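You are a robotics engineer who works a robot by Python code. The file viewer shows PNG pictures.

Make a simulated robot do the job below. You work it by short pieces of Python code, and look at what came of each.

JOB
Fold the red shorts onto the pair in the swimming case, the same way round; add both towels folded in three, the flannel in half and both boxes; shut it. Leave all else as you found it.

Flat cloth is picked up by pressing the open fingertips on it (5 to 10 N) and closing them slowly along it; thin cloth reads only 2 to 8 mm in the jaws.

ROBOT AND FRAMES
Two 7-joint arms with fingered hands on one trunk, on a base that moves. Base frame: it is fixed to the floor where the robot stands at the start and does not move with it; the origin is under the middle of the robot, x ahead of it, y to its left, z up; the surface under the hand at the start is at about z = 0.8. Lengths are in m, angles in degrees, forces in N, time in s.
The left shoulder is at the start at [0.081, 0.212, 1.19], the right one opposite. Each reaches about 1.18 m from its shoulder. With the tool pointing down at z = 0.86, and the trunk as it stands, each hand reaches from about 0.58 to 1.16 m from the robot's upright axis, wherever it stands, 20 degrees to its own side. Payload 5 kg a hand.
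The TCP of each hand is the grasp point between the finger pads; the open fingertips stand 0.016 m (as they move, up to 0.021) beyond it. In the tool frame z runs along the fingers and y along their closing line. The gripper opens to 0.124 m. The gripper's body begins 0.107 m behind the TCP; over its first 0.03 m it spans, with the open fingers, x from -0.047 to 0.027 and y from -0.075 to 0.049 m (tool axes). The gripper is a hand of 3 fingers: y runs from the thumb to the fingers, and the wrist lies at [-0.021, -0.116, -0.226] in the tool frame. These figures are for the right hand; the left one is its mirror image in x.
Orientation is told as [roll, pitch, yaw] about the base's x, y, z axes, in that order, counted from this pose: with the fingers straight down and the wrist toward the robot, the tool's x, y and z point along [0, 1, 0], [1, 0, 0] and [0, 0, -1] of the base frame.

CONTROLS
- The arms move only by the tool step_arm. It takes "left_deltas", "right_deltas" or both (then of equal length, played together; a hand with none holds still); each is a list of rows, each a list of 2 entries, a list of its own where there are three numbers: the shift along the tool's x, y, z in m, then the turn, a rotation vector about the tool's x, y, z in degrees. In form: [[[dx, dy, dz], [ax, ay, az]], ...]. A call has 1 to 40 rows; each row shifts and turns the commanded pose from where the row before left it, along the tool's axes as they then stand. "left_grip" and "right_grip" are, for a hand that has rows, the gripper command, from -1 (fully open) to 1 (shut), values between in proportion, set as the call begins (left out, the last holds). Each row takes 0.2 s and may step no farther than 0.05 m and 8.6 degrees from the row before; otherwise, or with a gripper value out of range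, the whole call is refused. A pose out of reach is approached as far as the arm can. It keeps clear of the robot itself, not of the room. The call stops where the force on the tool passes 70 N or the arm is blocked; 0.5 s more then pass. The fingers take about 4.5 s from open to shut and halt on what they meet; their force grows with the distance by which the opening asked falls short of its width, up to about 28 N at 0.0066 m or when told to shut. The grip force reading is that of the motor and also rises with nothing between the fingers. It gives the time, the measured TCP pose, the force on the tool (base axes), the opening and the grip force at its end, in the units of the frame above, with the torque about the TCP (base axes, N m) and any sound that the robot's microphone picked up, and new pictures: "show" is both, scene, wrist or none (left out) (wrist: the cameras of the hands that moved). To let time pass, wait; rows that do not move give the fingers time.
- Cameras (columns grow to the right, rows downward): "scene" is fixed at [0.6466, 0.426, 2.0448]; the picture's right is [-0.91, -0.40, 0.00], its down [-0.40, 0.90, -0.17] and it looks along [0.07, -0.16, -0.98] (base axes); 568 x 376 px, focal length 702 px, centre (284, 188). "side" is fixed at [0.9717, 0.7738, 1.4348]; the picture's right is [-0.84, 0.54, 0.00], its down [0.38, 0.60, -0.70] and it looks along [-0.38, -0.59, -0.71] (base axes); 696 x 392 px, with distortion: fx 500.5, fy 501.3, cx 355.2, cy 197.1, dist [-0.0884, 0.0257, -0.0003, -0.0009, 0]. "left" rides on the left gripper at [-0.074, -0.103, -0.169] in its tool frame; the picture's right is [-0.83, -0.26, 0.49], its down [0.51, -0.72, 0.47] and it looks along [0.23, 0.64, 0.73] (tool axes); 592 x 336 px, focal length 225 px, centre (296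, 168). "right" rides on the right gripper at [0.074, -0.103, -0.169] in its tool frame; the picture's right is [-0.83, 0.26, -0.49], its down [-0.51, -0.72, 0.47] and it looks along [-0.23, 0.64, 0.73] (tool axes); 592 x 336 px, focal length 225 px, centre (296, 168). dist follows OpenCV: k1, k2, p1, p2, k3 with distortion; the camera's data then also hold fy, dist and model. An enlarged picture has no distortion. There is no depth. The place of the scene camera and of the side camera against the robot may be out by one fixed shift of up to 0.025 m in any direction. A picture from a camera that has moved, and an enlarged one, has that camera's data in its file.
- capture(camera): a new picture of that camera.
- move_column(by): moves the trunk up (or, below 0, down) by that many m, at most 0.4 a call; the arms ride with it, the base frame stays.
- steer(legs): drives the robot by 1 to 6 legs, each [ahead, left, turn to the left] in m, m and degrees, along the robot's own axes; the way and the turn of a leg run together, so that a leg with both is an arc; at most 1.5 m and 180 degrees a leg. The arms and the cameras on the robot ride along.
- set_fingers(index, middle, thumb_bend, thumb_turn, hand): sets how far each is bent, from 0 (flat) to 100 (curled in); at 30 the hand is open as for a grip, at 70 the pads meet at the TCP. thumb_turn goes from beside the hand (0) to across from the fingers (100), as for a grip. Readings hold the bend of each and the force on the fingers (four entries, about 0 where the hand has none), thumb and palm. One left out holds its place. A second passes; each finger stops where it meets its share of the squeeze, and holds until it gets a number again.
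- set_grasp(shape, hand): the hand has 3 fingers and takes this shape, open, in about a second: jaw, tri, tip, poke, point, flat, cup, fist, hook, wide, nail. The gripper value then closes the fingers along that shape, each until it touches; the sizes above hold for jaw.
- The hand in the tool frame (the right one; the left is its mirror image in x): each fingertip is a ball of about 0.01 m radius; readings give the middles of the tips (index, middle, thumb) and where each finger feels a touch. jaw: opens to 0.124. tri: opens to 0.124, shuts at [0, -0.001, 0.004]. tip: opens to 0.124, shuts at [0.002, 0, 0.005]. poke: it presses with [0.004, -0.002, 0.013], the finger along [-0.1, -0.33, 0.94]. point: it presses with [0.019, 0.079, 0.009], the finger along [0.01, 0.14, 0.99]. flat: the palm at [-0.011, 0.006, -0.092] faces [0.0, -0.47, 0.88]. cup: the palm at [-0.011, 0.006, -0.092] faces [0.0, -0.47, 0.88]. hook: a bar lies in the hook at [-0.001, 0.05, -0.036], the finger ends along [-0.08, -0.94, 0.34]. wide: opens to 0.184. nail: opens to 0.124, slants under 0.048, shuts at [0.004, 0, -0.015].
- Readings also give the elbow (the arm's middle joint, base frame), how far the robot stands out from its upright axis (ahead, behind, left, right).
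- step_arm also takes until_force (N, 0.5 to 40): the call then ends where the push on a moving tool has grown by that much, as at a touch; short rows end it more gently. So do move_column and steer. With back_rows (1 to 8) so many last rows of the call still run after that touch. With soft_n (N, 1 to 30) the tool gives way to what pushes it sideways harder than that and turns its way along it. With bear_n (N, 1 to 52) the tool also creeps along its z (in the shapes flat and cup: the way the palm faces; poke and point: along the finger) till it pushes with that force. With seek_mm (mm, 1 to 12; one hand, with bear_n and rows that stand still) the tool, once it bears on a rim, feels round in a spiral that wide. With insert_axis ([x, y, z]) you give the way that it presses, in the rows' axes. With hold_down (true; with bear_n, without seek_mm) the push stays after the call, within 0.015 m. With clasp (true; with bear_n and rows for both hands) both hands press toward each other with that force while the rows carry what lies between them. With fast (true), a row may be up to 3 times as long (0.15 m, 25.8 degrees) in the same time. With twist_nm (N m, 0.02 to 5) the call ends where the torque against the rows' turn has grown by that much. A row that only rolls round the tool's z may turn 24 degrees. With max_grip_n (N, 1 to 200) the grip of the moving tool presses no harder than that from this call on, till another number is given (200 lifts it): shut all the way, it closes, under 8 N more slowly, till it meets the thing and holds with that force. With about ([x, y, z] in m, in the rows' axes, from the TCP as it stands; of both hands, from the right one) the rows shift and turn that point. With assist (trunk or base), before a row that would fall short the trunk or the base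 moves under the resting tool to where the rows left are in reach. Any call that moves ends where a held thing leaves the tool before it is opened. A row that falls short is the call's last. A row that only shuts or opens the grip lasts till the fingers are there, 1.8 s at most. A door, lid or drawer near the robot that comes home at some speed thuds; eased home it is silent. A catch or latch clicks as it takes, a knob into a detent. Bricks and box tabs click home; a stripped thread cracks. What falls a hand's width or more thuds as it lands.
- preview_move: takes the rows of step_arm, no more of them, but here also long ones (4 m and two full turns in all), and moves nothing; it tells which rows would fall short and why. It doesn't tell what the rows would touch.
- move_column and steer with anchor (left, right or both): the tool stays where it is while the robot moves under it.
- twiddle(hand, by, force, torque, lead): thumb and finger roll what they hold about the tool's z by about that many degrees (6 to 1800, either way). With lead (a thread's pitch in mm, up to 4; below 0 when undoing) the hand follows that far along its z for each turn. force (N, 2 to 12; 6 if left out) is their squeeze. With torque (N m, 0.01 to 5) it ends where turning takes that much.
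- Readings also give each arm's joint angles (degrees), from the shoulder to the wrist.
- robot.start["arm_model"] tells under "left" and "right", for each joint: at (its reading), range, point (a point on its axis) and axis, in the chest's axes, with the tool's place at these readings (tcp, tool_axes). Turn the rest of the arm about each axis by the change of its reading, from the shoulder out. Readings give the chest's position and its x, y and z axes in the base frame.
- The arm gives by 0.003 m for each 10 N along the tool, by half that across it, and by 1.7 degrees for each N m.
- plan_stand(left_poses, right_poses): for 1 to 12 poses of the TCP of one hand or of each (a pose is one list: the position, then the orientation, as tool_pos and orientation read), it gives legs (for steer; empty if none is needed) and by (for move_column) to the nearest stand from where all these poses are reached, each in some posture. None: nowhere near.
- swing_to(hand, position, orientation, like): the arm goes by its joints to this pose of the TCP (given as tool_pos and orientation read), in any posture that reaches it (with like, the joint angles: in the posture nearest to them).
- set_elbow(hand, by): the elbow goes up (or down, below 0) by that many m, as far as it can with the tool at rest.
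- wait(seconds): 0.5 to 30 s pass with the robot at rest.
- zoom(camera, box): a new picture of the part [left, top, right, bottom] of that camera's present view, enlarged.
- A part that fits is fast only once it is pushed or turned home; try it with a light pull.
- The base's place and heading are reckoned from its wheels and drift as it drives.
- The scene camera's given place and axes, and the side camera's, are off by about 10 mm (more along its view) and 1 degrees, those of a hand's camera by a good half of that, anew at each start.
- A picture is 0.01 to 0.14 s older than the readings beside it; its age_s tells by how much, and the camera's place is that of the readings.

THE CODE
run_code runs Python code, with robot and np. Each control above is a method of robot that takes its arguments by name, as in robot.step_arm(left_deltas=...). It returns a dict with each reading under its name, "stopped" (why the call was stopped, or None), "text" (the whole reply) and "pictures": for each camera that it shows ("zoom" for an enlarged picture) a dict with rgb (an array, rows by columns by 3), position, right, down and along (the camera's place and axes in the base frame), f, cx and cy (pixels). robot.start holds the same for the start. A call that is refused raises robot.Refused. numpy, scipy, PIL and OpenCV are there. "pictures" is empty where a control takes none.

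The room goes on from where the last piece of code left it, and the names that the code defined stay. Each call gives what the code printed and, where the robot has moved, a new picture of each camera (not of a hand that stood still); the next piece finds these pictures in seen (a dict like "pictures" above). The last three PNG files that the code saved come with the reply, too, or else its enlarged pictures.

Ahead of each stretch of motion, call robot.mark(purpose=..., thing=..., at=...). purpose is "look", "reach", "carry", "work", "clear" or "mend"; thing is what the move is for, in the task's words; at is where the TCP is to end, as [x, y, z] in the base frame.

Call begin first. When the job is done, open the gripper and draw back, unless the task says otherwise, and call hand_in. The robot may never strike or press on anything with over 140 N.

Request:
begin()

```text
The code runs in /workdir/runs/start0.
time: 0.0
left_tool_pos: [0.357, 0.5313, 0.9663]
left_orientation: [0.3, 0.0, -0.5]
left_contact_force: [0.0, 0.0, 0.0]
left_moment: [0.0, 0.0, 0.0]
left_width: 0.1237
left_gripper_force: 0.1
left_shape: jaw
left_bend: [30.0, 30.0, 30.0, 97.0]
left_finger forces: [0.1, 0.1, 0.0, 0.1, 0.1, 0.0]
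left_fingertips: [[-0.0091, 0.0714, 0.0035], [0.0163, 0.0714, 0.005], [0.0001, -0.0717, 0.0011]]
left_joint angles: [-19.4, 45.8, 72.7, 141.0, 76.9, -82.2, 7.4]
left_elbow: [-0.149, 0.579, 0.984]
right_tool_pos: [0.6019, 0.0066, 0.9419]
right_orientation: [-0.5, -0.2, -0.2]
right_contact_force: [0.0, 0.0, 0.0]
right_moment: [0.0, 0.0, 0.0]
right_width: 0.1237
right_gripper_force: 0.2
right_shape: jaw
right_bend: [30.0, 30.0, 30.0, 97.0]
right_finger forces: [0.1, 0.1, 0.0, 0.0, 0.0, 0.1]
right_fingertips: [[0.0092, 0.0708, 0.004], [-0.0167, 0.0716, 0.0053], [0.0, -0.0719, 0.0016]]
right_joint angles: [49.5, -23.3, -18.1, 130.5, -30.8, -115.3, -3.0]
right_elbow: [0.2542, -0.0119, 0.7899]
trunk travel left (down, up): [-0.385, 0.179]
robot x, y, heading: [-0.0011, 0.0016, 0.1]
stands out: [0.7, 0.28, 0.66, 0.3]
chest position: [0.0639, -0.0, 1.2006]
chest axes: [[0.8603, 0.0, -0.5097], [0.0, 1.0, 0.0], [0.5097, 0.0, 0.8603]]
at 0 s; pictures: scene, right, left, side
```

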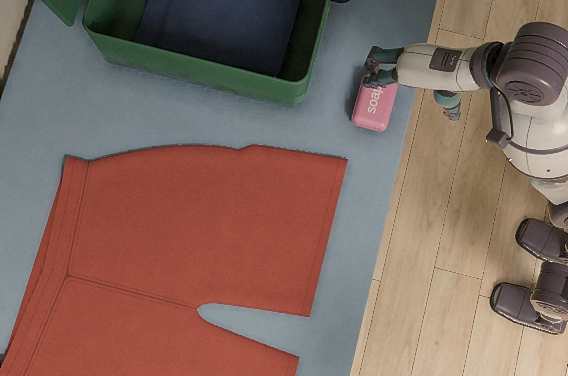

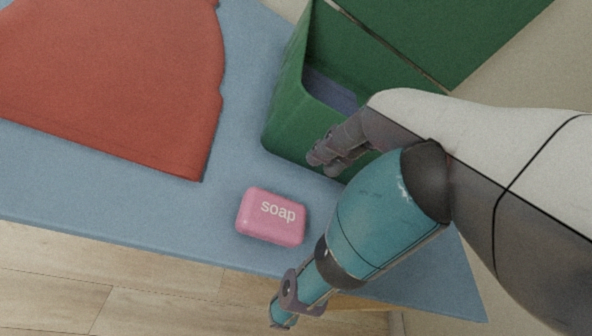

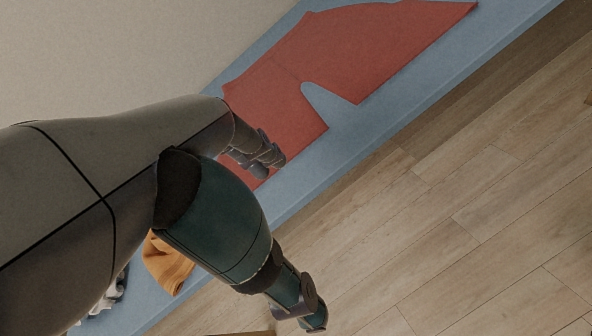

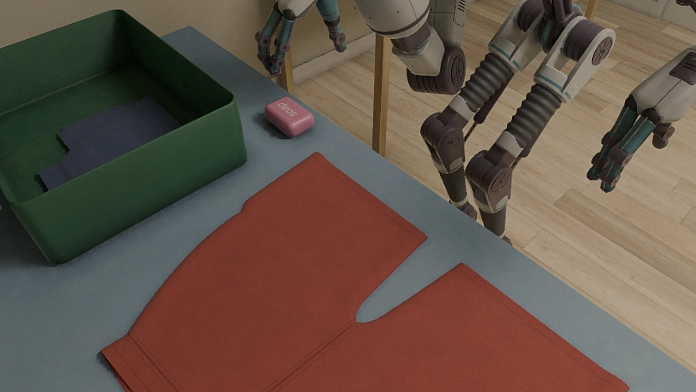

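```python
import numpy as np, cv2
from PIL import Image
s=robot.start
print(s.keys())
for k,v in s['pictures'].items():
    print(k,{a:(b if a!='rgb' else b.shape) for a,b in v.items()})
print(s['arm_model'])
for k in ['scene','side','left']:
    im=Image.fromarray(s['pictures'][k]['rgb']); im=im.resize((im.width*2,im.height*2),Image.LANCZOS); im.save(f'{k}0.png')
```

```text
dict_keys(['stopped', 'text', 'time', 'left_tool_pos', 'left_orientation', 'left_contact_force', 'left_moment', 'left_width', 'left_gripper_force', 'left_shape', 'left_bend', 'left_finger forces', 'left_fingertips', 'left_joint angles', 'left_elbow', 'right_tool_pos', 'right_orientation', 'right_contact_force', 'right_moment', 'right_width', 'right_gripper_force', 'right_shape', 'right_bend', 'right_finger forces', 'right_fingertips', 'right_joint angles', 'right_elbow', 'trunk travel left (down, up)', 'robot x, y, heading', 'stands out', 'chest position', 'chest axes', 'pictures', 'arm_model'])
scene {'position': array([0.6466, 0.426 , 2.0448]), 'right': array([-0.9146, -0.4043,  0.    ]), 'down': array([-0.3982,  0.9008, -0.1729]), 'along': array([ 0.0699, -0.1582, -0.9849]), 'f': 701.6, 'cx': 284.0, 'cy': 188.0, 'age_s': 0.102, 'rgb': (376, 568, 3)}
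right {'position': array([0.499 , 0.0831, 1.11  ]), 'right': array([ 0.2592, -0.8254,  0.5015]), 'down': array([-0.721 , -0.5108, -0.4682]), 'along': array([ 0.6426, -0.2402, -0.7275]), 'f': 225.0, 'cx': 296.0, 'cy': 168.0, 'age_s': 0.1, 'rgb': (336, 592, 3)}
left {'position': array([0.2526, 0.4578, 1.1353]), 'right': array([-0.2679, -0.8261, -0.4958]), 'down': array([-0.7178,  0.5144, -0.4692]), 'along': array([ 0.6426,  0.2302, -0.7308]), 'f': 225.0, 'cx': 296.0, 'cy': 168.0, 'age_s': 0.093, 'rgb': (336, 592, 3)}
side {'position': array([0.9717, 0.7738, 1.4348]), 'right': array([-0.8428,  0.5382,  0.    ]), 'down': array([ 0.3845,  0.6021, -0.6998]), 'along': array([-0.3766, -0.5898, -0.7144]), 'f': 500.5, 'cx': 355.2, 'cy': 197.1, 'fy': 501.3, 'dist': array([-0.0884,  0.0257, -0.0003, -0.0009,  0.    ]), 'model': 'radial', 'age_s': 0.114, 'rgb': (392, 696, 3)}
{'left': {'at': [-19.38, 45.81, 72.68, 140.98, 76.86, -82.15, 7.43], 'range': [[-66.0, 170.0], [-23.0, 147.0], [-147.0, 147.0], [2.0, 144.0], [-164.0, 164.0], [-115.0, 115.0], [-172.0, 172.0]], 'point': [[0.02, 0.1279, 0.0], [0.02, 0.2117, 0.0], [-0.0132, 0.3146, -0.0944], [-0.0724, 0.5787, -0.2949], [0.0071, 0.5939, -0.1737], [0.1571, 0.5524, 0.0831], [0.208, 0.5524, 0.0622]], 'axis': [[0.0, -1.0, 0.0], [0.9434, 0.0, -0.3318], [0.2313, -0.717, 0.6575], [0.8298, -0.2075, -0.5181], [-0.4995, 0.1381, -0.8553], [-0.0539, -0.9902, -0.1285], [-0.9248, 0.0009, 0.3805]], 'slides': [False, False, False, False, False, False, False], 'tcp': [0.3715, 0.5313, -0.0521], 'tool_axes': [[0.0047, 0.9999, 0.009], [0.8604, -0.0086, 0.5095], [0.5095, 0.0054, -0.8604]]}, 'right': {'at': [49.46, -23.33, -18.1, 130.51, -30.8, -115.28, -2.99], 'range': [[-66.0, 170.0], [-23.0, 147.0], [-147.0, 147.0], [2.0, 144.0], [-164.0, 164.0], [-115.0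, 115.0], [-172.0, 172.0]], 'point': [[0.02, -0.128, 0.0], [0.02, -0.2117, 0.0], [0.1201, -0.1549, -0.0857], [0.3727, -0.012, -0.2567], [0.3962, -0.0002, -0.1133], [0.3798, -0.0123, 0.1863], [0.4307, -0.0128, 0.1655]], 'axis': [[0.0, -1.0, 0.0], [-0.65, 0.0, -0.76], [0.6978, 0.3961, -0.5968], [0.4881, -0.8728, -0.0085], [-0.0547, -0.0404, 0.9977], [-0.0267, -0.9988, -0.0419], [0.9259, -0.009, -0.3776]], 'slides': [False, False, False, False, False, False, False], 'tcp': [0.5949, 0.0066, 0.0518], 'tool_axes': [[0.007, 1.0, -0.0065], [0.8588, -0.0027, 0.5122], [0.5122, -0.0092, -0.8588]]}}
at 0 s; pictures: scene0.png, side0.png, left0.png
```

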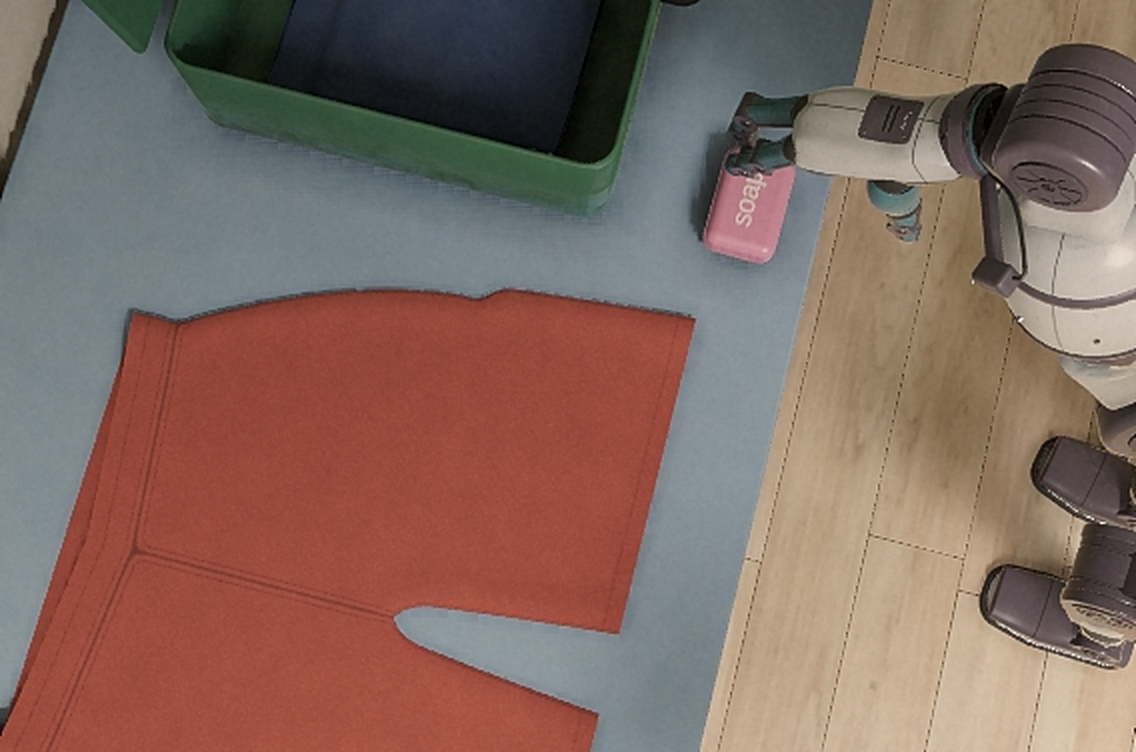

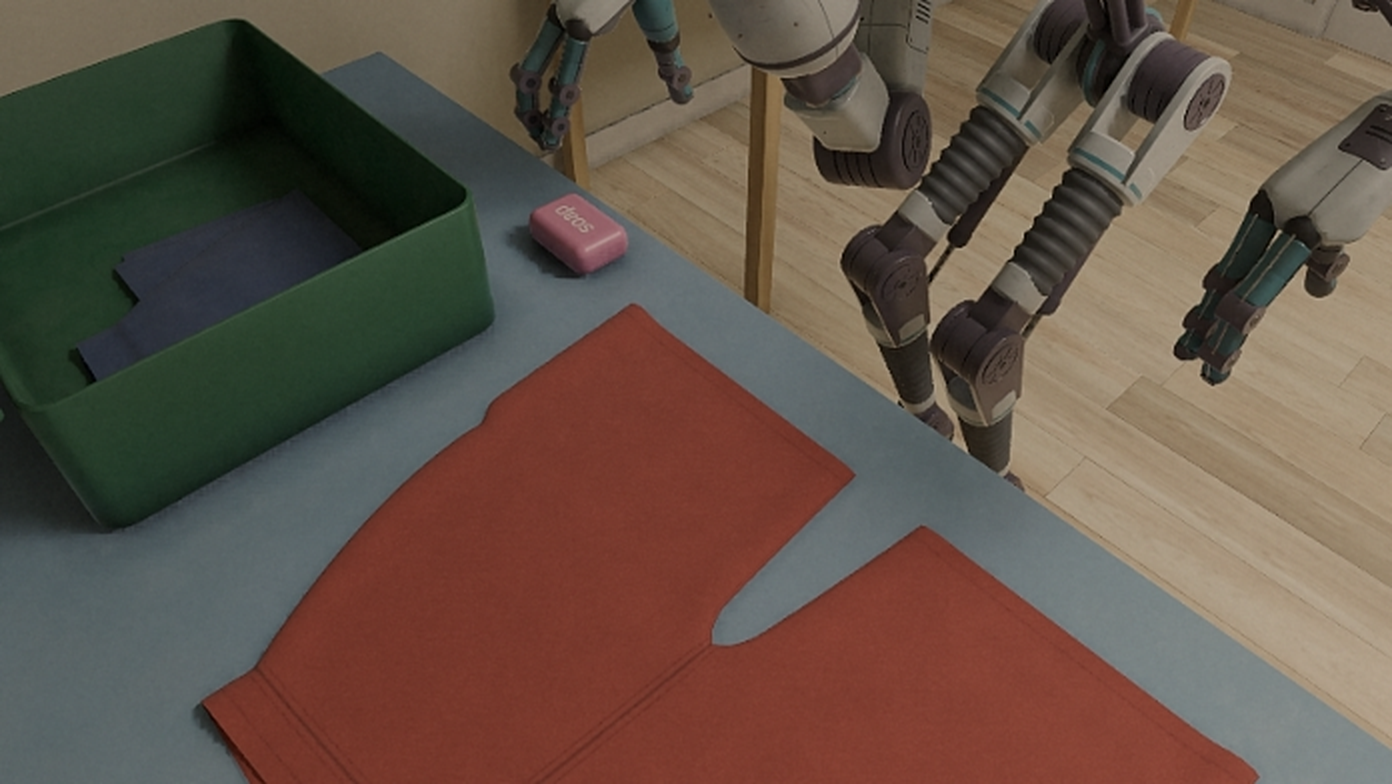

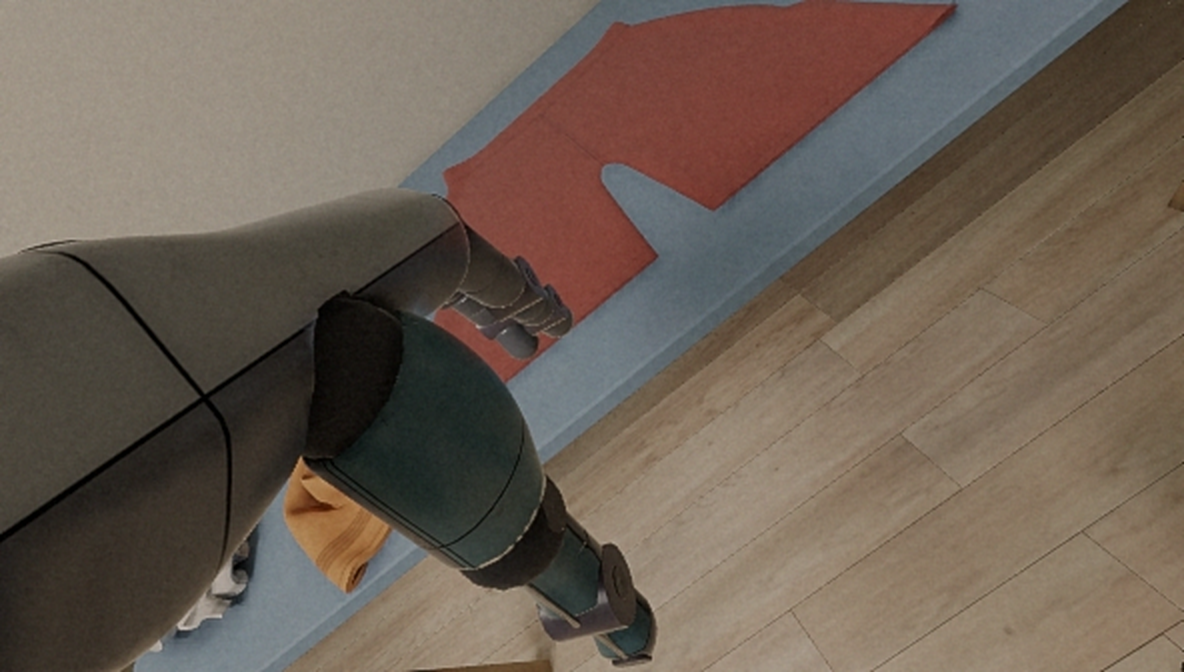

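```python
r1=robot.zoom(camera='left',box=[40,200,240,336])
r2=robot.zoom(camera='right',box=[240,0,592,200])
r3=robot.zoom(camera='side',box=[0,0,300,280])
for i,r in enumerate([r1,r2,r3]):
    p=r['pictures']['zoom']; print({a:(b if a!='rgb' else b.shape) for a,b in p.items()})
```

```text
{'position': array([0.2526, 0.4578, 1.1353]), 'right': array([-0.2679, -0.8261, -0.4958]), 'down': array([-0.7178,  0.5144, -0.4692]), 'along': array([ 0.6426,  0.2302, -0.7308]), 'f': 555.9, 'cx': 681.4, 'cy': -79.1, 'age_s': 0.093, 'rgb': (336, 592, 3)}
{'position': array([0.499 , 0.0831, 1.11  ]), 'right': array([ 0.2592, -0.8254,  0.5015]), 'down': array([-0.721 , -0.5108, -0.4682]), 'along': array([ 0.6426, -0.2402, -0.7275]), 'f': 378.0, 'cx': 94.7, 'cy': 282.2, 'age_s': 0.1, 'rgb': (336, 592, 3)}
{'position': array([0.9717, 0.7738, 1.4348]), 'right': array([-0.8428,  0.5382,  0.    ]), 'down': array([ 0.3845,  0.6021, -0.6998]), 'along': array([-0.3766, -0.5898, -0.7144]), 'f': 664.9, 'cx': 496.3, 'cy': 274.6, 'age_s': 0.114, 'rgb': (390, 696, 3)}
at 0 s; pictures: 002_zoom.png, 003_zoom.png, 004_zoom.png
```

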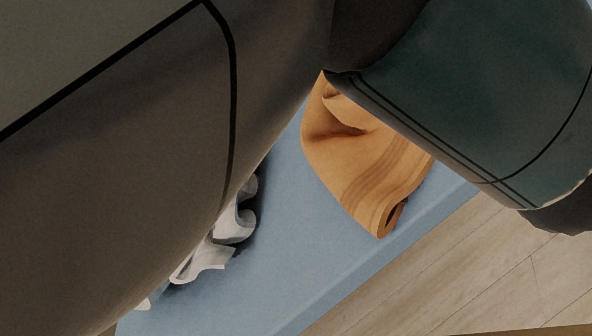

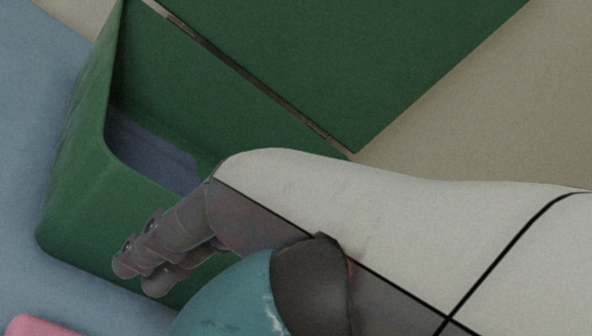

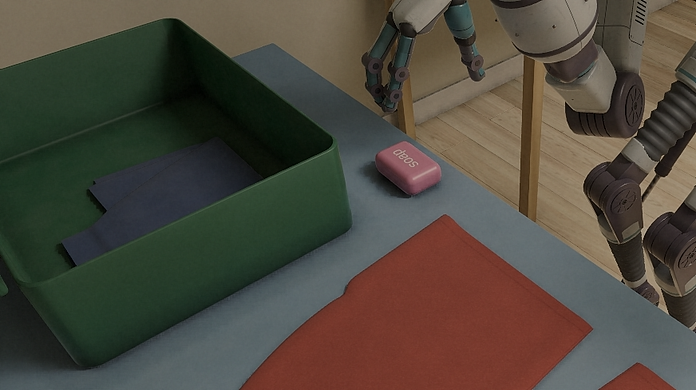

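```python
import numpy as np, cv2
from PIL import Image, ImageDraw
from scipy.spatial.transform import Rotation as Rot
def proj(p,P):
    P=np.asarray(P,float); d=P-np.array(p['position'])
    x=d@np.array(p['right']); y=d@np.array(p['down']); z=d@np.array(p['along'])
    z=np.where(z>1e-3,z,np.nan)
    x=x/z; y=y/z
    if p.get('dist') is not None:
        k1,k2,p1,p2,k3=p['dist']; r2=x*x+y*y; g=1+k1*r2+k2*r2**2+k3*r2**3
        x,y=x*g+2*p1*x*y+p2*(r2+2*x*x), y*g+p1*(r2+2*y*y)+2*p2*x*y
    return np.stack([p['cx']+p['f']*x,p['cy']+p.get('fy',p['f'])*y],-1)
def ray(p,uv):
    x=(uv[0]-p['cx'])/p['f']; y=(uv[1]-p['cy'])/p.get('fy',p['f'])
    if p.get('dist') is not None:
        q=cv2.undistortPoints(np.array([[[x,y]]],float),np.eye(3),np.array(p['dist']))[0,0]; x,y=q
    d=np.array(p['along'])+x*np.array(p['right'])+y*np.array(p['down'])
    return np.array(p['position']),d/np.linalg.norm(d)
def bp(p,uv,z=0.8):
    o,d=ray(p,uv); return o+d*(z-o[2])/d[2]
def tri(obs):
    A=np.zeros((3,3));b=np.zeros(3); rs=[]
    for p,uv in obs:
        o,d=ray(p,uv); M=np.eye(3)-np.outer(d,d); A+=M;b+=M@o; rs.append((o,M))
    X=np.linalg.solve(A,b); return X,[round(float(np.linalg.norm(M@(X-o))),4) for o,M in rs]
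def ortho(p,xr,yr,z=0.8,res=0.002,grid=0.1,name=None,gain=1.0):
    # image: up=+x, left=+y
    xs=np.arange(xr[1],xr[0],-res); ys=np.arange(yr[1],yr[0],-res)
    X,Y=np.meshgrid(xs,ys,indexing='ij'); P=np.stack([X,Y,np.full_like(X,z)],-1)
    uv=np.nan_to_num(proj(p,P),nan=-100).astype(np.float32)
    im=cv2.remap(p['rgb'],uv[...,0]-0.5,uv[...,1]-0.5,cv2.INTER_CUBIC)
    im=np.clip(im.astype(float)*gain,0,255).astype(np.uint8)
    if grid:
        ov=im.copy()
        for x in np.arange(np.ceil(xr[0]/grid)*grid,xr[1],grid):
            r=int(round((xr[1]-x)/res)); cv2.line(ov,(0,r),(im.shape[1],r),(255,255,0),1)
        for y in np.arange(np.ceil(yr[0]/grid)*grid,yr[1],grid):
            c=int(round((yr[1]-y)/res)); cv2.line(ov,(c,0),(c,im.shape[0]),(255,255,0),1)
        im=cv2.addWeighted(im,0.7,ov,0.3,0)
        for x in np.arange(np.ceil(xr[0]/grid)*grid,xr[1],grid):
            r=int(round((xr[1]-x)/res)); cv2.putText(im,f'{x:.2f}',(2,r-2),0,0.4,(255,255,255),1)
        for y in np.arange(np.ceil(yr[0]/grid)*grid,yr[1],grid):
            c=int(round((yr[1]-y)/res)); cv2.putText(im,f'{y:.2f}',(c+2,12),0,0.4,(255,255,255),1)
    if name: Image.fromarray(im).save(name)
    return im
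def up(p,name,k=2,gain=1.0):
    a=np.clip(p['rgb'].astype(float)*gain,0,255).astype(np.uint8)
    im=Image.fromarray(a); im.resize((int(im.width*k),int(im.height*k)),Image.LANCZOS).save(name)
P0=robot.start['pictures']
ortho(P0['scene'],(0.3,1.4),(-0.5,1.0),name='o1.png',res=0.0015)
ortho(P0['side'],(0.3,1.4),(-0.5,1.0),name='o2.png',res=0.0015,gain=1.3)
ortho(P0['left'],(0.0,1.4),(-0.2,2.6),name='o3.png',res=0.0025,gain=1.3)
# triangulate
for n,a,b in [('hemR',(694/2,319/2),(636/2,304/2)),('hemRin',(619/2,633/2),(855/2,475/2)),('hemLin',(598/2,714/2),(923/2,526/2)),('waistR',(132/2,311/2),(203/2,704/2)),('crotch',(394/2,620/2),(712/2,641/2))]:
    print(n,tri([(P0['scene'],a),(P0['side'],b)]),bp(P0['scene'],a),bp(P0['side'],b))
```

```text
hemR (array([0.65038769, 0.14025559, 0.8323958 ]), [0.0013, 0.0013]) [0.65162715 0.13182374 0.8       ] [0.63204115 0.1071554  0.8       ]
hemRin (array([0.60533707, 0.41471379, 0.83403969]), [0.0027, 0.0027]) [0.60218319 0.41631355 0.8       ] [0.58666068 0.39243152 0.8       ]
hemLin (array([0.59486677, 0.48295337, 0.83685892]), [0.0028, 0.0028]) [0.59133965 0.48679905 0.8       ] [0.57375821 0.46295786 0.8       ]
waistR (array([1.09814369, 0.33658117, 0.83738885]), [0.0086, 0.0086]) [1.12129352 0.3313183  0.8       ] [1.09721461 0.31392773 0.8       ]
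crotch (array([0.78262565, 0.48249297, 0.84499618]), [0.0015, 0.0015]) [0.78650091 0.48557174 0.8       ] [0.76943264 0.4592221  0.8       ]
at 0 s; pictures: o1.png, o2.png, o3.png
```

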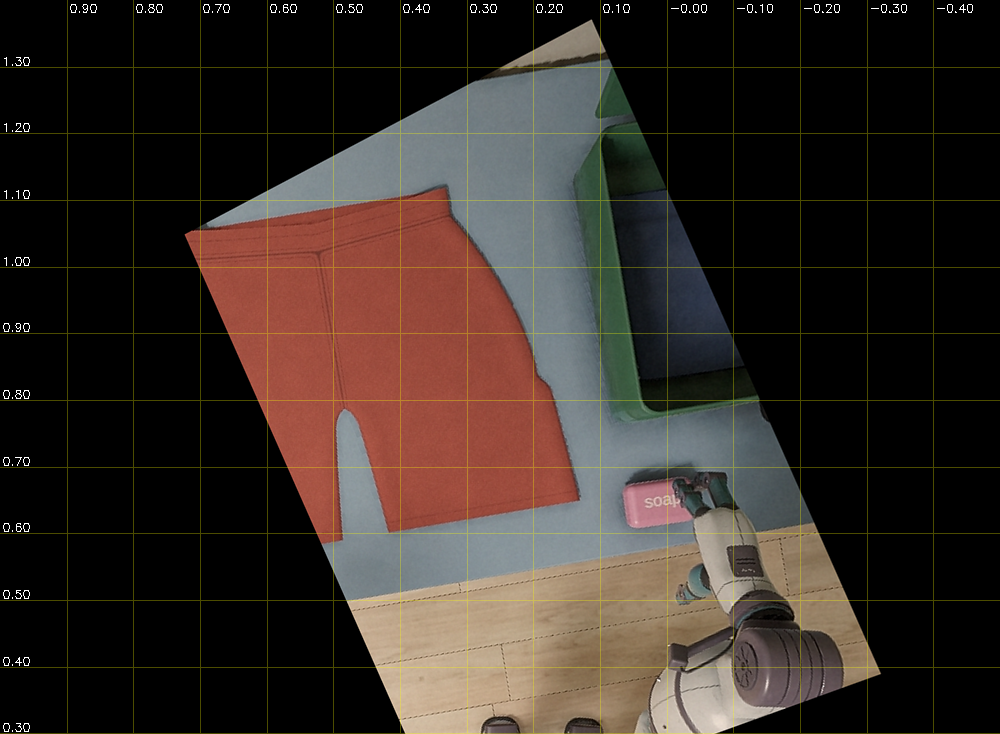

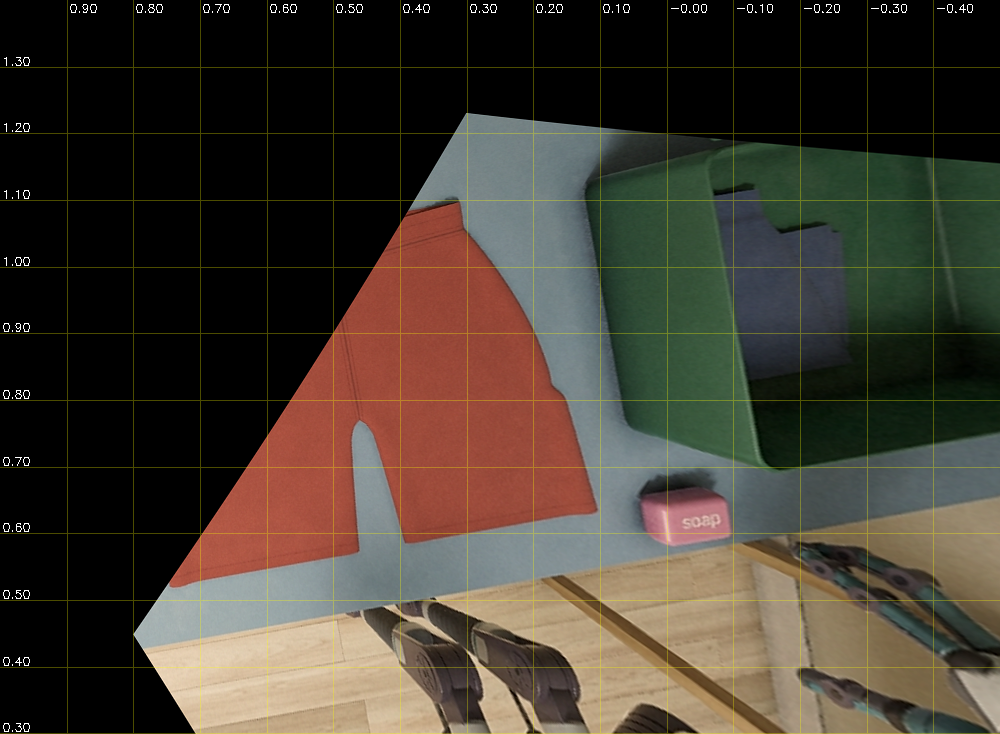

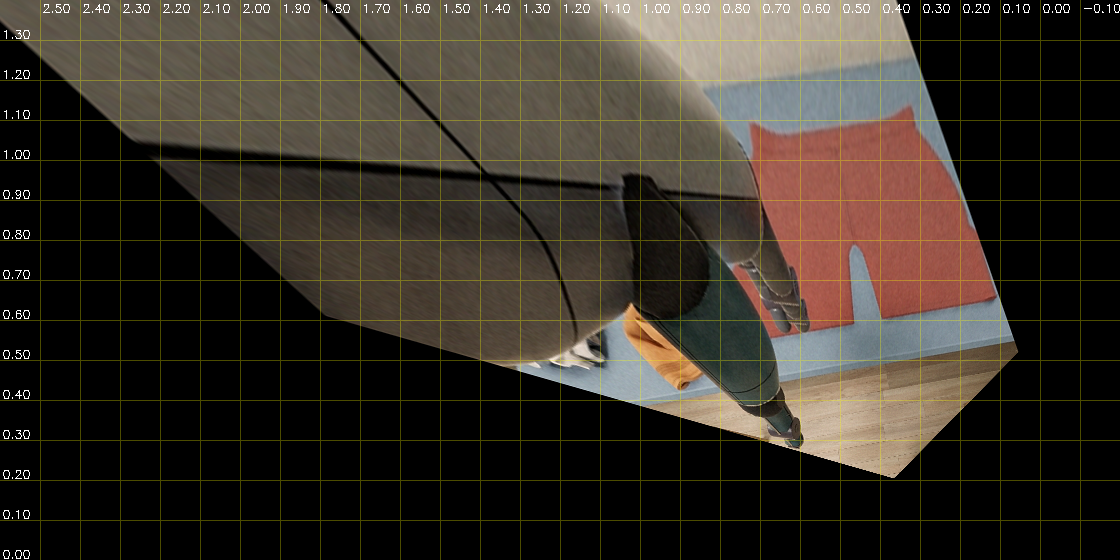

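```python
r1=robot.zoom(camera='scene',box=[40,0,380,130])
r2=robot.zoom(camera='side',box=[10,80,200,200])
r3=robot.zoom(camera='right',box=[290,50,390,130])
for i,r in enumerate([r1,r2,r3]):
    up(r['pictures']['zoom'],f'z{i}.png',k=1.6,gain=1.8)
```

```text
at 0 s; pictures: z0.png, z1.png, z2.png
```

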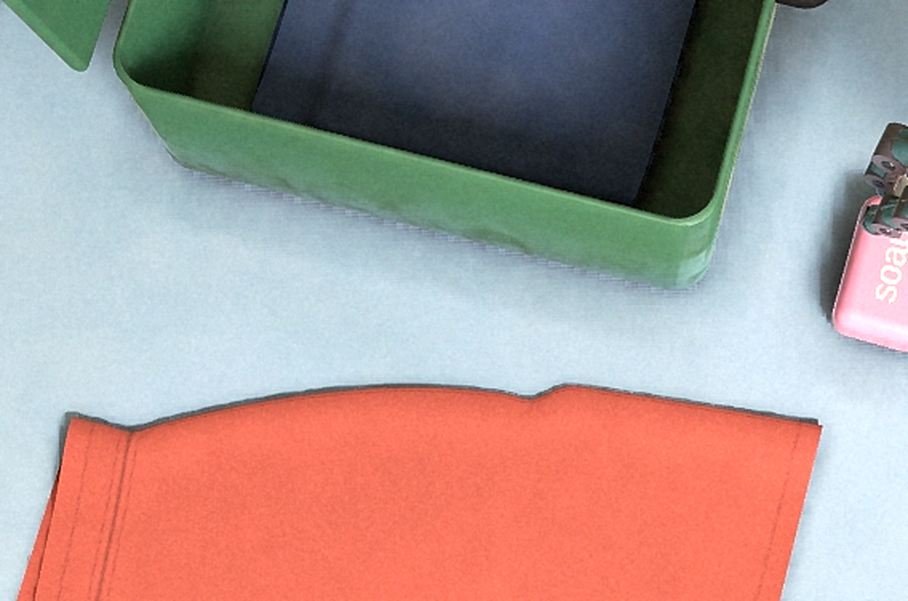

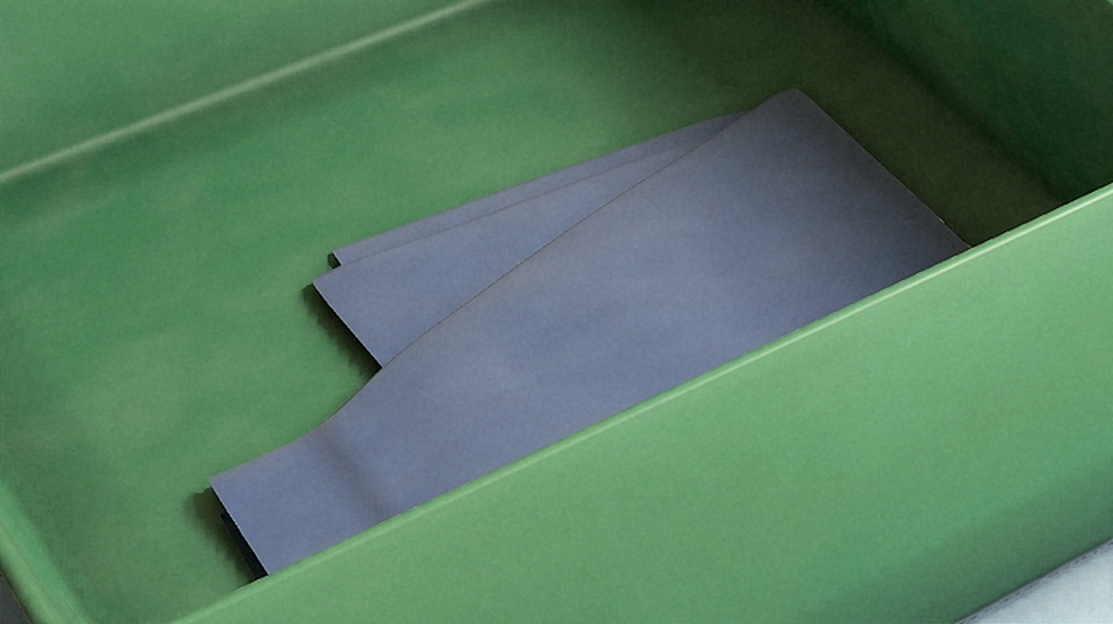

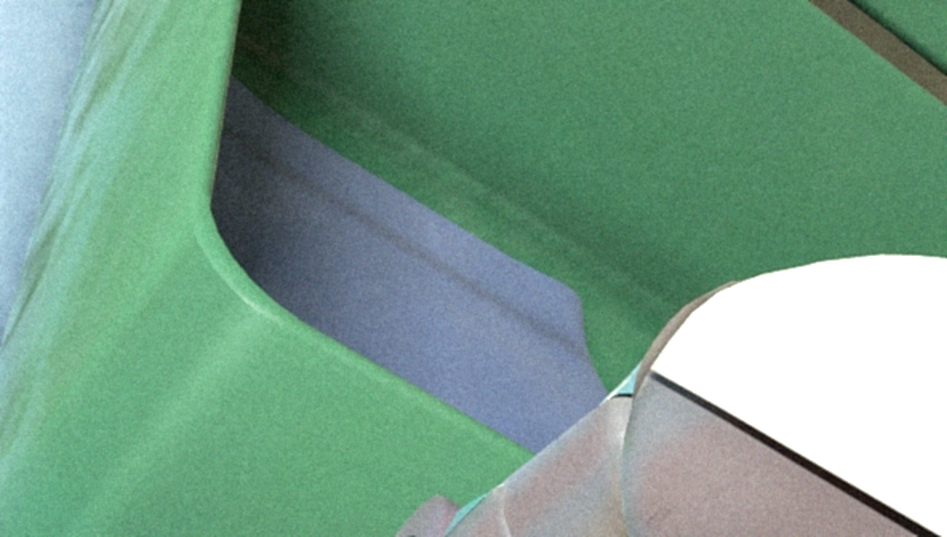

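```python
AM=robot.start['arm_model']
R0=np.array([[0,1,0],[1,0,0],[0,0,-1.]]).T  # columns: tool axes in base
def Rof(o): return Rot.from_euler('xyz',o,degrees=True).as_matrix()@R0
def Oof(R): return Rot.from_matrix(R@R0.T).as_euler('xyz',degrees=True)
def fk(hand,q,full=False):
    m=AM[hand]; R=np.eye(3); t=np.zeros(3); pts=[];axs=[]
    for i in range(7):
        a=np.array(m['axis'][i]); a=a/np.linalg.norm(a); p=np.array(m['point'][i])
        pts.append(R@p+t); axs.append(R@a)
        Ri=Rot.from_rotvec(a*np.radians(q[i]-m['at'][i])).as_matrix()
        t=t+R@(p-Ri@p); R=R@Ri
    P=R@np.array(m['tcp'])+t; A=R@np.array(m['tool_axes']).T
    return (P,A,np.array(pts),np.array(axs)) if full else (P,A)
S=robot.start
Cp=np.array(S['chest position']); Ca=np.array(S['chest axes']).T
for h in ['left','right']:
    P,A=fk(h,S[h+'_joint angles']); print(Cp+Ca@P,S[h+'_tool_pos'],Oof(Ca@A),S[h+'_orientation'])
# camera in tool frame
CAM={}
for h in ['left','right']:
    p=P0[h]; R=Rof(S[h+'_orientation']); t=np.array(S[h+'_tool_pos'])
    CAM[h]={k:R.T@np.array(p[k]) for k in ['right','down','along']}; CAM[h]['position']=R.T@(np.array(p['position'])-t); print(CAM[h])
def camat(h,pos,o):
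    R=Rof(o); d={k:R@CAM[h][k] for k in ['right','down','along']}; d['position']=np.array(pos)+R@CAM[h]['position']; d.update(f=225.,cx=296.,cy=168.); return d
maskL=np.ones((336,592),np.uint8)
cv2.fillPoly(maskL,[np.array([(0,122),(90,118),(200,92),(235,105),(290,150),(280,172),(262,190),(278,240),(325,290),(332,336),(290,336),(260,300),(225,290),(150,232),(135,262),(65,336),(0,336)])],0)
MASK={'left':maskL,'right':maskL[:,::-1].copy()}
def vis(h,pos,o,pts):
    uv=proj(camat(h,pos,o),pts); ok=np.isfinite(uv).all(-1)&(uv[...,0]>=0)&(uv[...,0]<591)&(uv[...,1]>=0)&(uv[...,1]<335)
    u=np.nan_to_num(uv).astype(int); u[~ok]=0
    return ok&(MASK[h][u[...,1],u[...,0]]>0)
print(robot.plan_stand(left_poses=[[1.05,0.72,0.82,0,0,9],[1.11,0.33,0.82,0,0,9]],right_poses=[[0.54,0.78,0.82,0,0,9],[0.65,0.14,0.82,0,0,9]]))
print(robot.plan_stand(right_poses=[[1.05,0.72,0.82,0,0,9],[1.11,0.33,0.82,0,0,9]],left_poses=[[0.54,0.78,0.82,0,0,9],[0.65,0.14,0.82,0,0,9]]))
print([m for m in dir(robot) if not m.startswith('_')])
```

```text
[0.35658706 0.53112408 0.96634376] [0.357, 0.5313, 0.9663] [ 0.30961073  0.07065061 -0.53344869] [0.3, 0.0, -0.5]
[0.60224589 0.00641225 0.94210173] [0.6019, 0.0066, 0.9419] [-0.56343051 -0.17906246 -0.15279722] [-0.5, -0.2, -0.2]
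{'right': array([-0.83099102, -0.26068081,  0.4914557 ]), 'down': array([ 0.50565283, -0.7222616 ,  0.47185405]), 'along': array([0.23196923, 0.64056668, 0.73202462]), 'position': array([-0.07352235, -0.10375462, -0.16938728])}
{'right': array([-0.82882715,  0.26382857, -0.49336811]), 'down': array([-0.50923027, -0.72084252,  0.47014834]), 'along': array([-0.23157827,  0.64089117,  0.73179031]), 'position': array([ 0.07466738, -0.102579  , -0.16911712])}
{'stopped': None, 'text': 'legs: [[0.225, 0.375, 0.0], [0.0, 0.0, -15.0]]\nby: 0.1', 'legs': [[0.225, 0.375, 0.0], [0.0, 0.0, -15.0]], 'by': 0.1, 'pictures': {}}
{'stopped': None, 'text': 'legs: [[0.45, 0.3, 0.0], [0.0, 0.0, 15.0]]\nby: 0.1', 'legs': [[0.45, 0.3, 0.0], [0.0, 0.0, 15.0]], 'by': 0.1, 'pictures': {}}
['Refused', 'start']
at 0 s; pictures: scene, side
```

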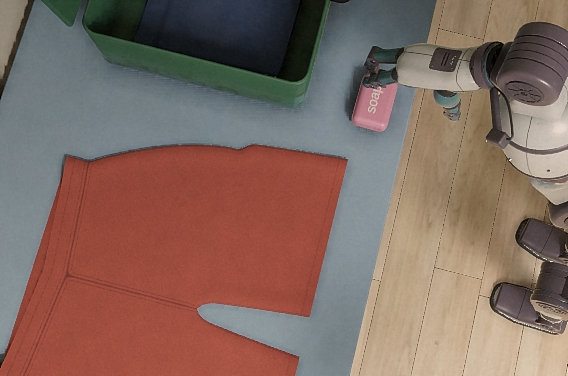

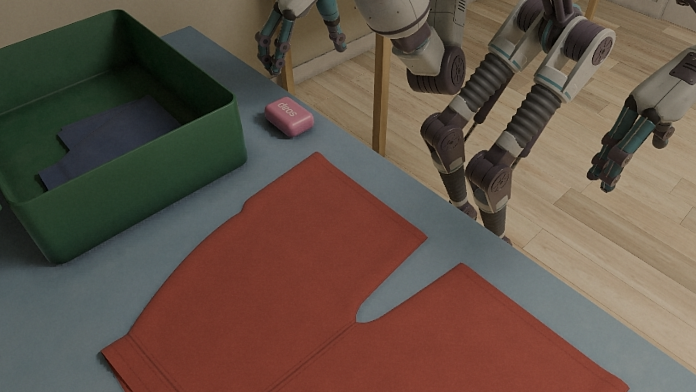

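```python
TH=np.radians(9.5); U=np.array([np.cos(TH),np.sin(TH),0]); V=np.array([-np.sin(TH),np.cos(TH),0])
def T(u,v,z=0.8): return U*u+V*v+np.array([0,0,z])
def uv_(P): P=np.asarray(P); return np.array([P[...,:3]@U,P[...,:3]@V]).T
G=np.array([T(u,v) for u in np.arange(0.57,1.31,0.05) for v in np.arange(0.5,1.9,0.05)])
res=[]
for pos in [(0.45,0.7,1.15),(0.45,0.7,1.25),(0.5,0.8,1.2),(0.55,0.9,1.2),(0.55,0.8,1.3)]:
    for yaw in [20,40,60,80]:
        for roll in [0,20,40]:
            for pitch in [-20,0,20]:
                res.append((vis('left',pos,[roll,pitch,yaw],G).mean(),pos,roll,pitch,yaw))
res.sort(key=lambda r:-r[0]+0.001*(abs(r[2])+abs(r[3])+abs(r[4])))
for r in res[:15]: print(r)
res=[]
for pos in [(0.55,0.4,1.15),(0.55,0.5,1.25),(0.6,0.65,1.15),(0.6,0.65,1.25)]:
    for yaw in [10,20,40,60]:
        for roll in [0,20]:
            for pitch in [-20,0]:
                res.append((vis('right',pos,[roll,pitch,yaw],G).mean(),pos,roll,pitch,yaw))
res.sort(key=lambda r:-r[0]+0.001*(abs(r[2])+abs(r[3])+abs(r[4])))
for r in res[:10]: print(r)
```

```text
(np.float64(0.930952380952381), (0.45, 0.7, 1.25), 0, 0, 80)
(np.float64(0.9238095238095239), (0.45, 0.7, 1.15), 0, 0, 80)
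(np.float64(0.9023809523809524), (0.45, 0.7, 1.25), 40, 0, 20)
(np.float64(0.9023809523809524), (0.45, 0.7, 1.25), 40, -20, 20)
(np.float64(0.8761904761904762), (0.55, 0.8, 1.3), 40, 0, 20)
(np.float64(0.9119047619047619), (0.45, 0.7, 1.25), 20, -20, 60)
(np.float64(0.9), (0.45, 0.7, 1.15), 20, -20, 60)
(np.float64(0.8976190476190476), (0.45, 0.7, 1.15), 40, -20, 40)
(np.float64(0.8714285714285714), (0.55, 0.8, 1.3), 40, 0, 40)
(np.float64(0.8904761904761904), (0.45, 0.7, 1.25), 40, -20, 40)
(np.float64(0.8690476190476191), (0.45, 0.7, 1.25), 20, -20, 40)
(np.float64(0.8642857142857143), (0.45, 0.7, 1.25), 40, 0, 40)
(np.float64(0.8571428571428571), (0.45, 0.7, 1.15), 40, -20, 20)
(np.float64(0.8666666666666667), (0.55, 0.8, 1.3), 20, 0, 80)
(np.float64(0.8595238095238096), (0.45, 0.7, 1.25), 0, -20, 80)
(np.float64(0.9904761904761905), (0.55, 0.4, 1.15), 0, -20, 60)
(np.float64(0.9809523809523809), (0.55, 0.5, 1.25), 0, -20, 60)
(np.float64(0.9595238095238096), (0.55, 0.4, 1.15), 20, 0, 40)
(np.float64(0.9785714285714285), (0.55, 0.4, 1.15), 20, -20, 40)
(np.float64(0.9547619047619048), (0.55, 0.5, 1.25), 20, -20, 40)
(np.float64(0.9333333333333333), (0.55, 0.5, 1.25), 20, 0, 40)
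(np.float64(0.8714285714285714), (0.55, 0.5, 1.25), 20, 0, 20)
(np.float64(0.9095238095238095), (0.6, 0.65, 1.15), 0, -20, 60)
(np.float64(0.9071428571428571), (0.6, 0.65, 1.25), 0, -20, 60)
(np.float64(0.8857142857142857), (0.55, 0.5, 1.25), 0, -20, 40)
at 0 s; pictures: none, as the robot has not moved
```

```python
ST=dict(robot.start)
LOG=[]
def upd(r):
    for k,v in r.items():
        if k not in('pictures','text'): ST[k]=v
    LOG.append(r); return r
def pose(h): return np.array(ST[h+'_tool_pos'],float),Rof(ST[h+'_orientation'])
from scipy.spatial.transform import Slerp
def asR(o):
    o=np.asarray(o,float); return o if o.shape==(3,3) else Rof(o)
def rows_from(p0,Ra,poses):
    rows=[]
    for p,R in poses:
        d=Ra.T@(np.asarray(p)-p0); a=np.degrees(Rot.from_matrix(Ra.T@R).as_rotvec())
        rows.append([[float(x) for x in d],[float(x) for x in a]]); p0=np.asarray(p); Ra=R
    return rows
def seg(p0,Ra,p1,Rb,n):
    w=Rot.from_matrix(Ra.T@Rb).as_rotvec()
    return [(p0+(p1-p0)*k/n, Ra@Rot.from_rotvec(w*k/n).as_matrix()) for k in range(1,n+1)]
def nsteps(p0,Ra,p1,Rb,step=0.04,ang=7.5):
    return max(1,int(np.ceil(np.linalg.norm(p1-p0)/step)),int(np.ceil(np.degrees(Rot.from_matrix(Ra.T@Rb).magnitude())/ang)))
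def paths(wl=None,wr=None,step=0.04,ang=7.5,start=None):
    """waypoints: lists of (pos,orient or None); both hands in sync per waypoint"""
    W={'left':wl,'right':wr}; hs=[h for h in W if W[h] is not None]
    cur={h:(start[h] if start and h in start else pose(h)) for h in hs}; st=dict(cur); out={h:[] for h in hs}
    for i in range(len(W[hs[0]])):
        tg={h:(np.array(W[h][i][0],float), cur[h][1] if W[h][i][1] is None else asR(W[h][i][1])) for h in hs}
        sp=step[i] if np.ndim(step) else step
        n=max(nsteps(*cur[h],*tg[h],sp,ang) for h in hs)
        for h in hs: out[h]+=seg(*cur[h],*tg[h],n); cur[h]=tg[h]
    return {h+'_deltas':rows_from(*st[h],out[h]) for h in hs}
def brief(r,hs=('left','right')):
    print('t',r.get('time'),'stopped:',r['stopped'])
    for h in hs:
        if h+'_tool_pos' in r:
            print(' ',h,r[h+'_tool_pos'],'uv',np.round(uv_(r[h+'_tool_pos']),3),r[h+'_orientation'],'F',r[h+'_contact_force'],'w',r[h+'_width'],'g',r[h+'_gripper_force'],'elb',r[h+'_elbow'],'q',r[h+'_joint angles'])
    print('  base',r.get('robot x, y, heading'),'chest',r.get('chest position'))
    extra=[l for l in r['text'].split('\n') if not any(l.startswith(k) for k in ['time','left_','right_','trunk travel','robot x','stands out','chest'])]
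    if extra: print('  ',extra)
def go(wl=None,wr=None,step=0.04,ang=7.5,**kw):
    a=paths(wl,wr,step,ang); r=upd(robot.step_arm(**a,**kw)); brief(r,[h for h in('left','right') if h+'_deltas' in a]); return r
def pv(wl=None,wr=None,step=0.04,ang=7.5):
    a=paths(wl,wr,step,ang); r=robot.preview_move(**a); print(len(list(a.values())[0]),'rows:',r['text']); return r
pv(wl=[((0.47,0.74,1.22),(0,0,70))])
pv(wl=[((0.47,0.72,1.22),(25,-10,45))])
```

```text
10 rows: every row is in reach
left fingertips at the last pose, as now bent (base frame): [[0.503, 0.804, 1.216], [0.479, 0.812, 1.215], [0.445, 0.672, 1.218]]
9 rows: every row is in reach
left fingertips at the last pose, as now bent (base frame): [[0.525, 0.766, 1.225], [0.507, 0.781, 1.234], [0.419, 0.671, 1.206]]
at 0 s; pictures: scene, side
```

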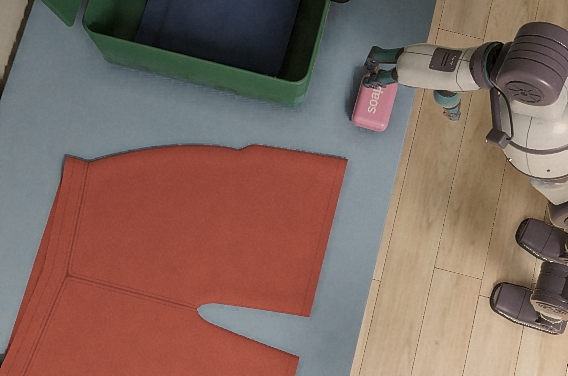

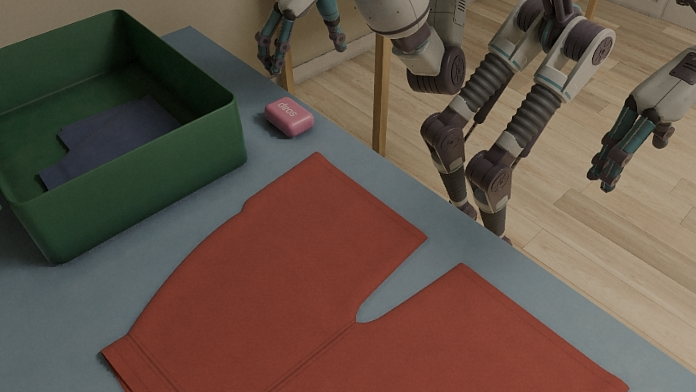

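```python
G2=np.array([T(u,v,z) for u in np.arange(0.6,1.25,0.05) for v in np.arange(-0.7,0.0,0.05) for z in (0.8,0.95)])
res=[]
for pos in [(0.65,-0.1,1.2),(0.7,-0.2,1.2),(0.7,-0.3,1.2),(0.75,-0.2,1.25)]:
    for yaw in [0,-20,-40,-60]:
        for roll in [0,-20]:
            for pitch in [-10,0,10]:
                res.append((round(vis('right',pos,[roll,pitch,yaw],G2).mean(),2),pos,roll,pitch,yaw))
res.sort(key=lambda r:-r[0]+0.002*(abs(r[2])+abs(r[3])+abs(r[4])))
for r in res[:10]: print(r)
pv(wl=[((0.47,0.72,1.22),(25,-10,50))],wr=[((0.72,-0.2,1.22),(-20,0,-35))])
```

```text
(np.float64(0.9), (0.75, -0.2, 1.25), -20, 0, 0)
(np.float64(0.95), (0.65, -0.1, 1.2), -20, -10, -20)
(np.float64(0.89), (0.7, -0.2, 1.2), -20, -10, 0)
(np.float64(0.87), (0.7, -0.3, 1.2), 0, 0, -20)
(np.float64(0.9), (0.65, -0.1, 1.2), -20, 0, -20)
(np.float64(0.88), (0.7, -0.3, 1.2), 0, 10, -20)
(np.float64(0.86), (0.7, -0.2, 1.2), -20, 0, 0)
(np.float64(0.82), (0.7, -0.3, 1.2), 0, 0, 0)
(np.float64(0.89), (0.65, -0.1, 1.2), 0, 0, -40)
(np.float64(0.9), (0.65, -0.1, 1.2), 0, -10, -40)
10 rows: right hand would fall short: row 1, 2, 3, 4, 5, 6, 7, 8, 9, 10 (row 1: joint 2, 6 at its end (1 is at the shoulder); short by 0.033 m and 4.0 degrees; another posture of the arm reaches the last pose; with assist the robot looks for a place from which the rows are in reach)
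left fingertips at the last pose, as now bent (base frame): [[0.521, 0.77, 1.225], [0.502, 0.784, 1.235], [0.424, 0.667, 1.206]]
right fingertips at the last pose, as now bent (base frame): [[0.782, -0.235, 1.213], [0.77, -0.255, 1.221], [0.661, -0.159, 1.218]]
at 0 s; pictures: scene, side
```

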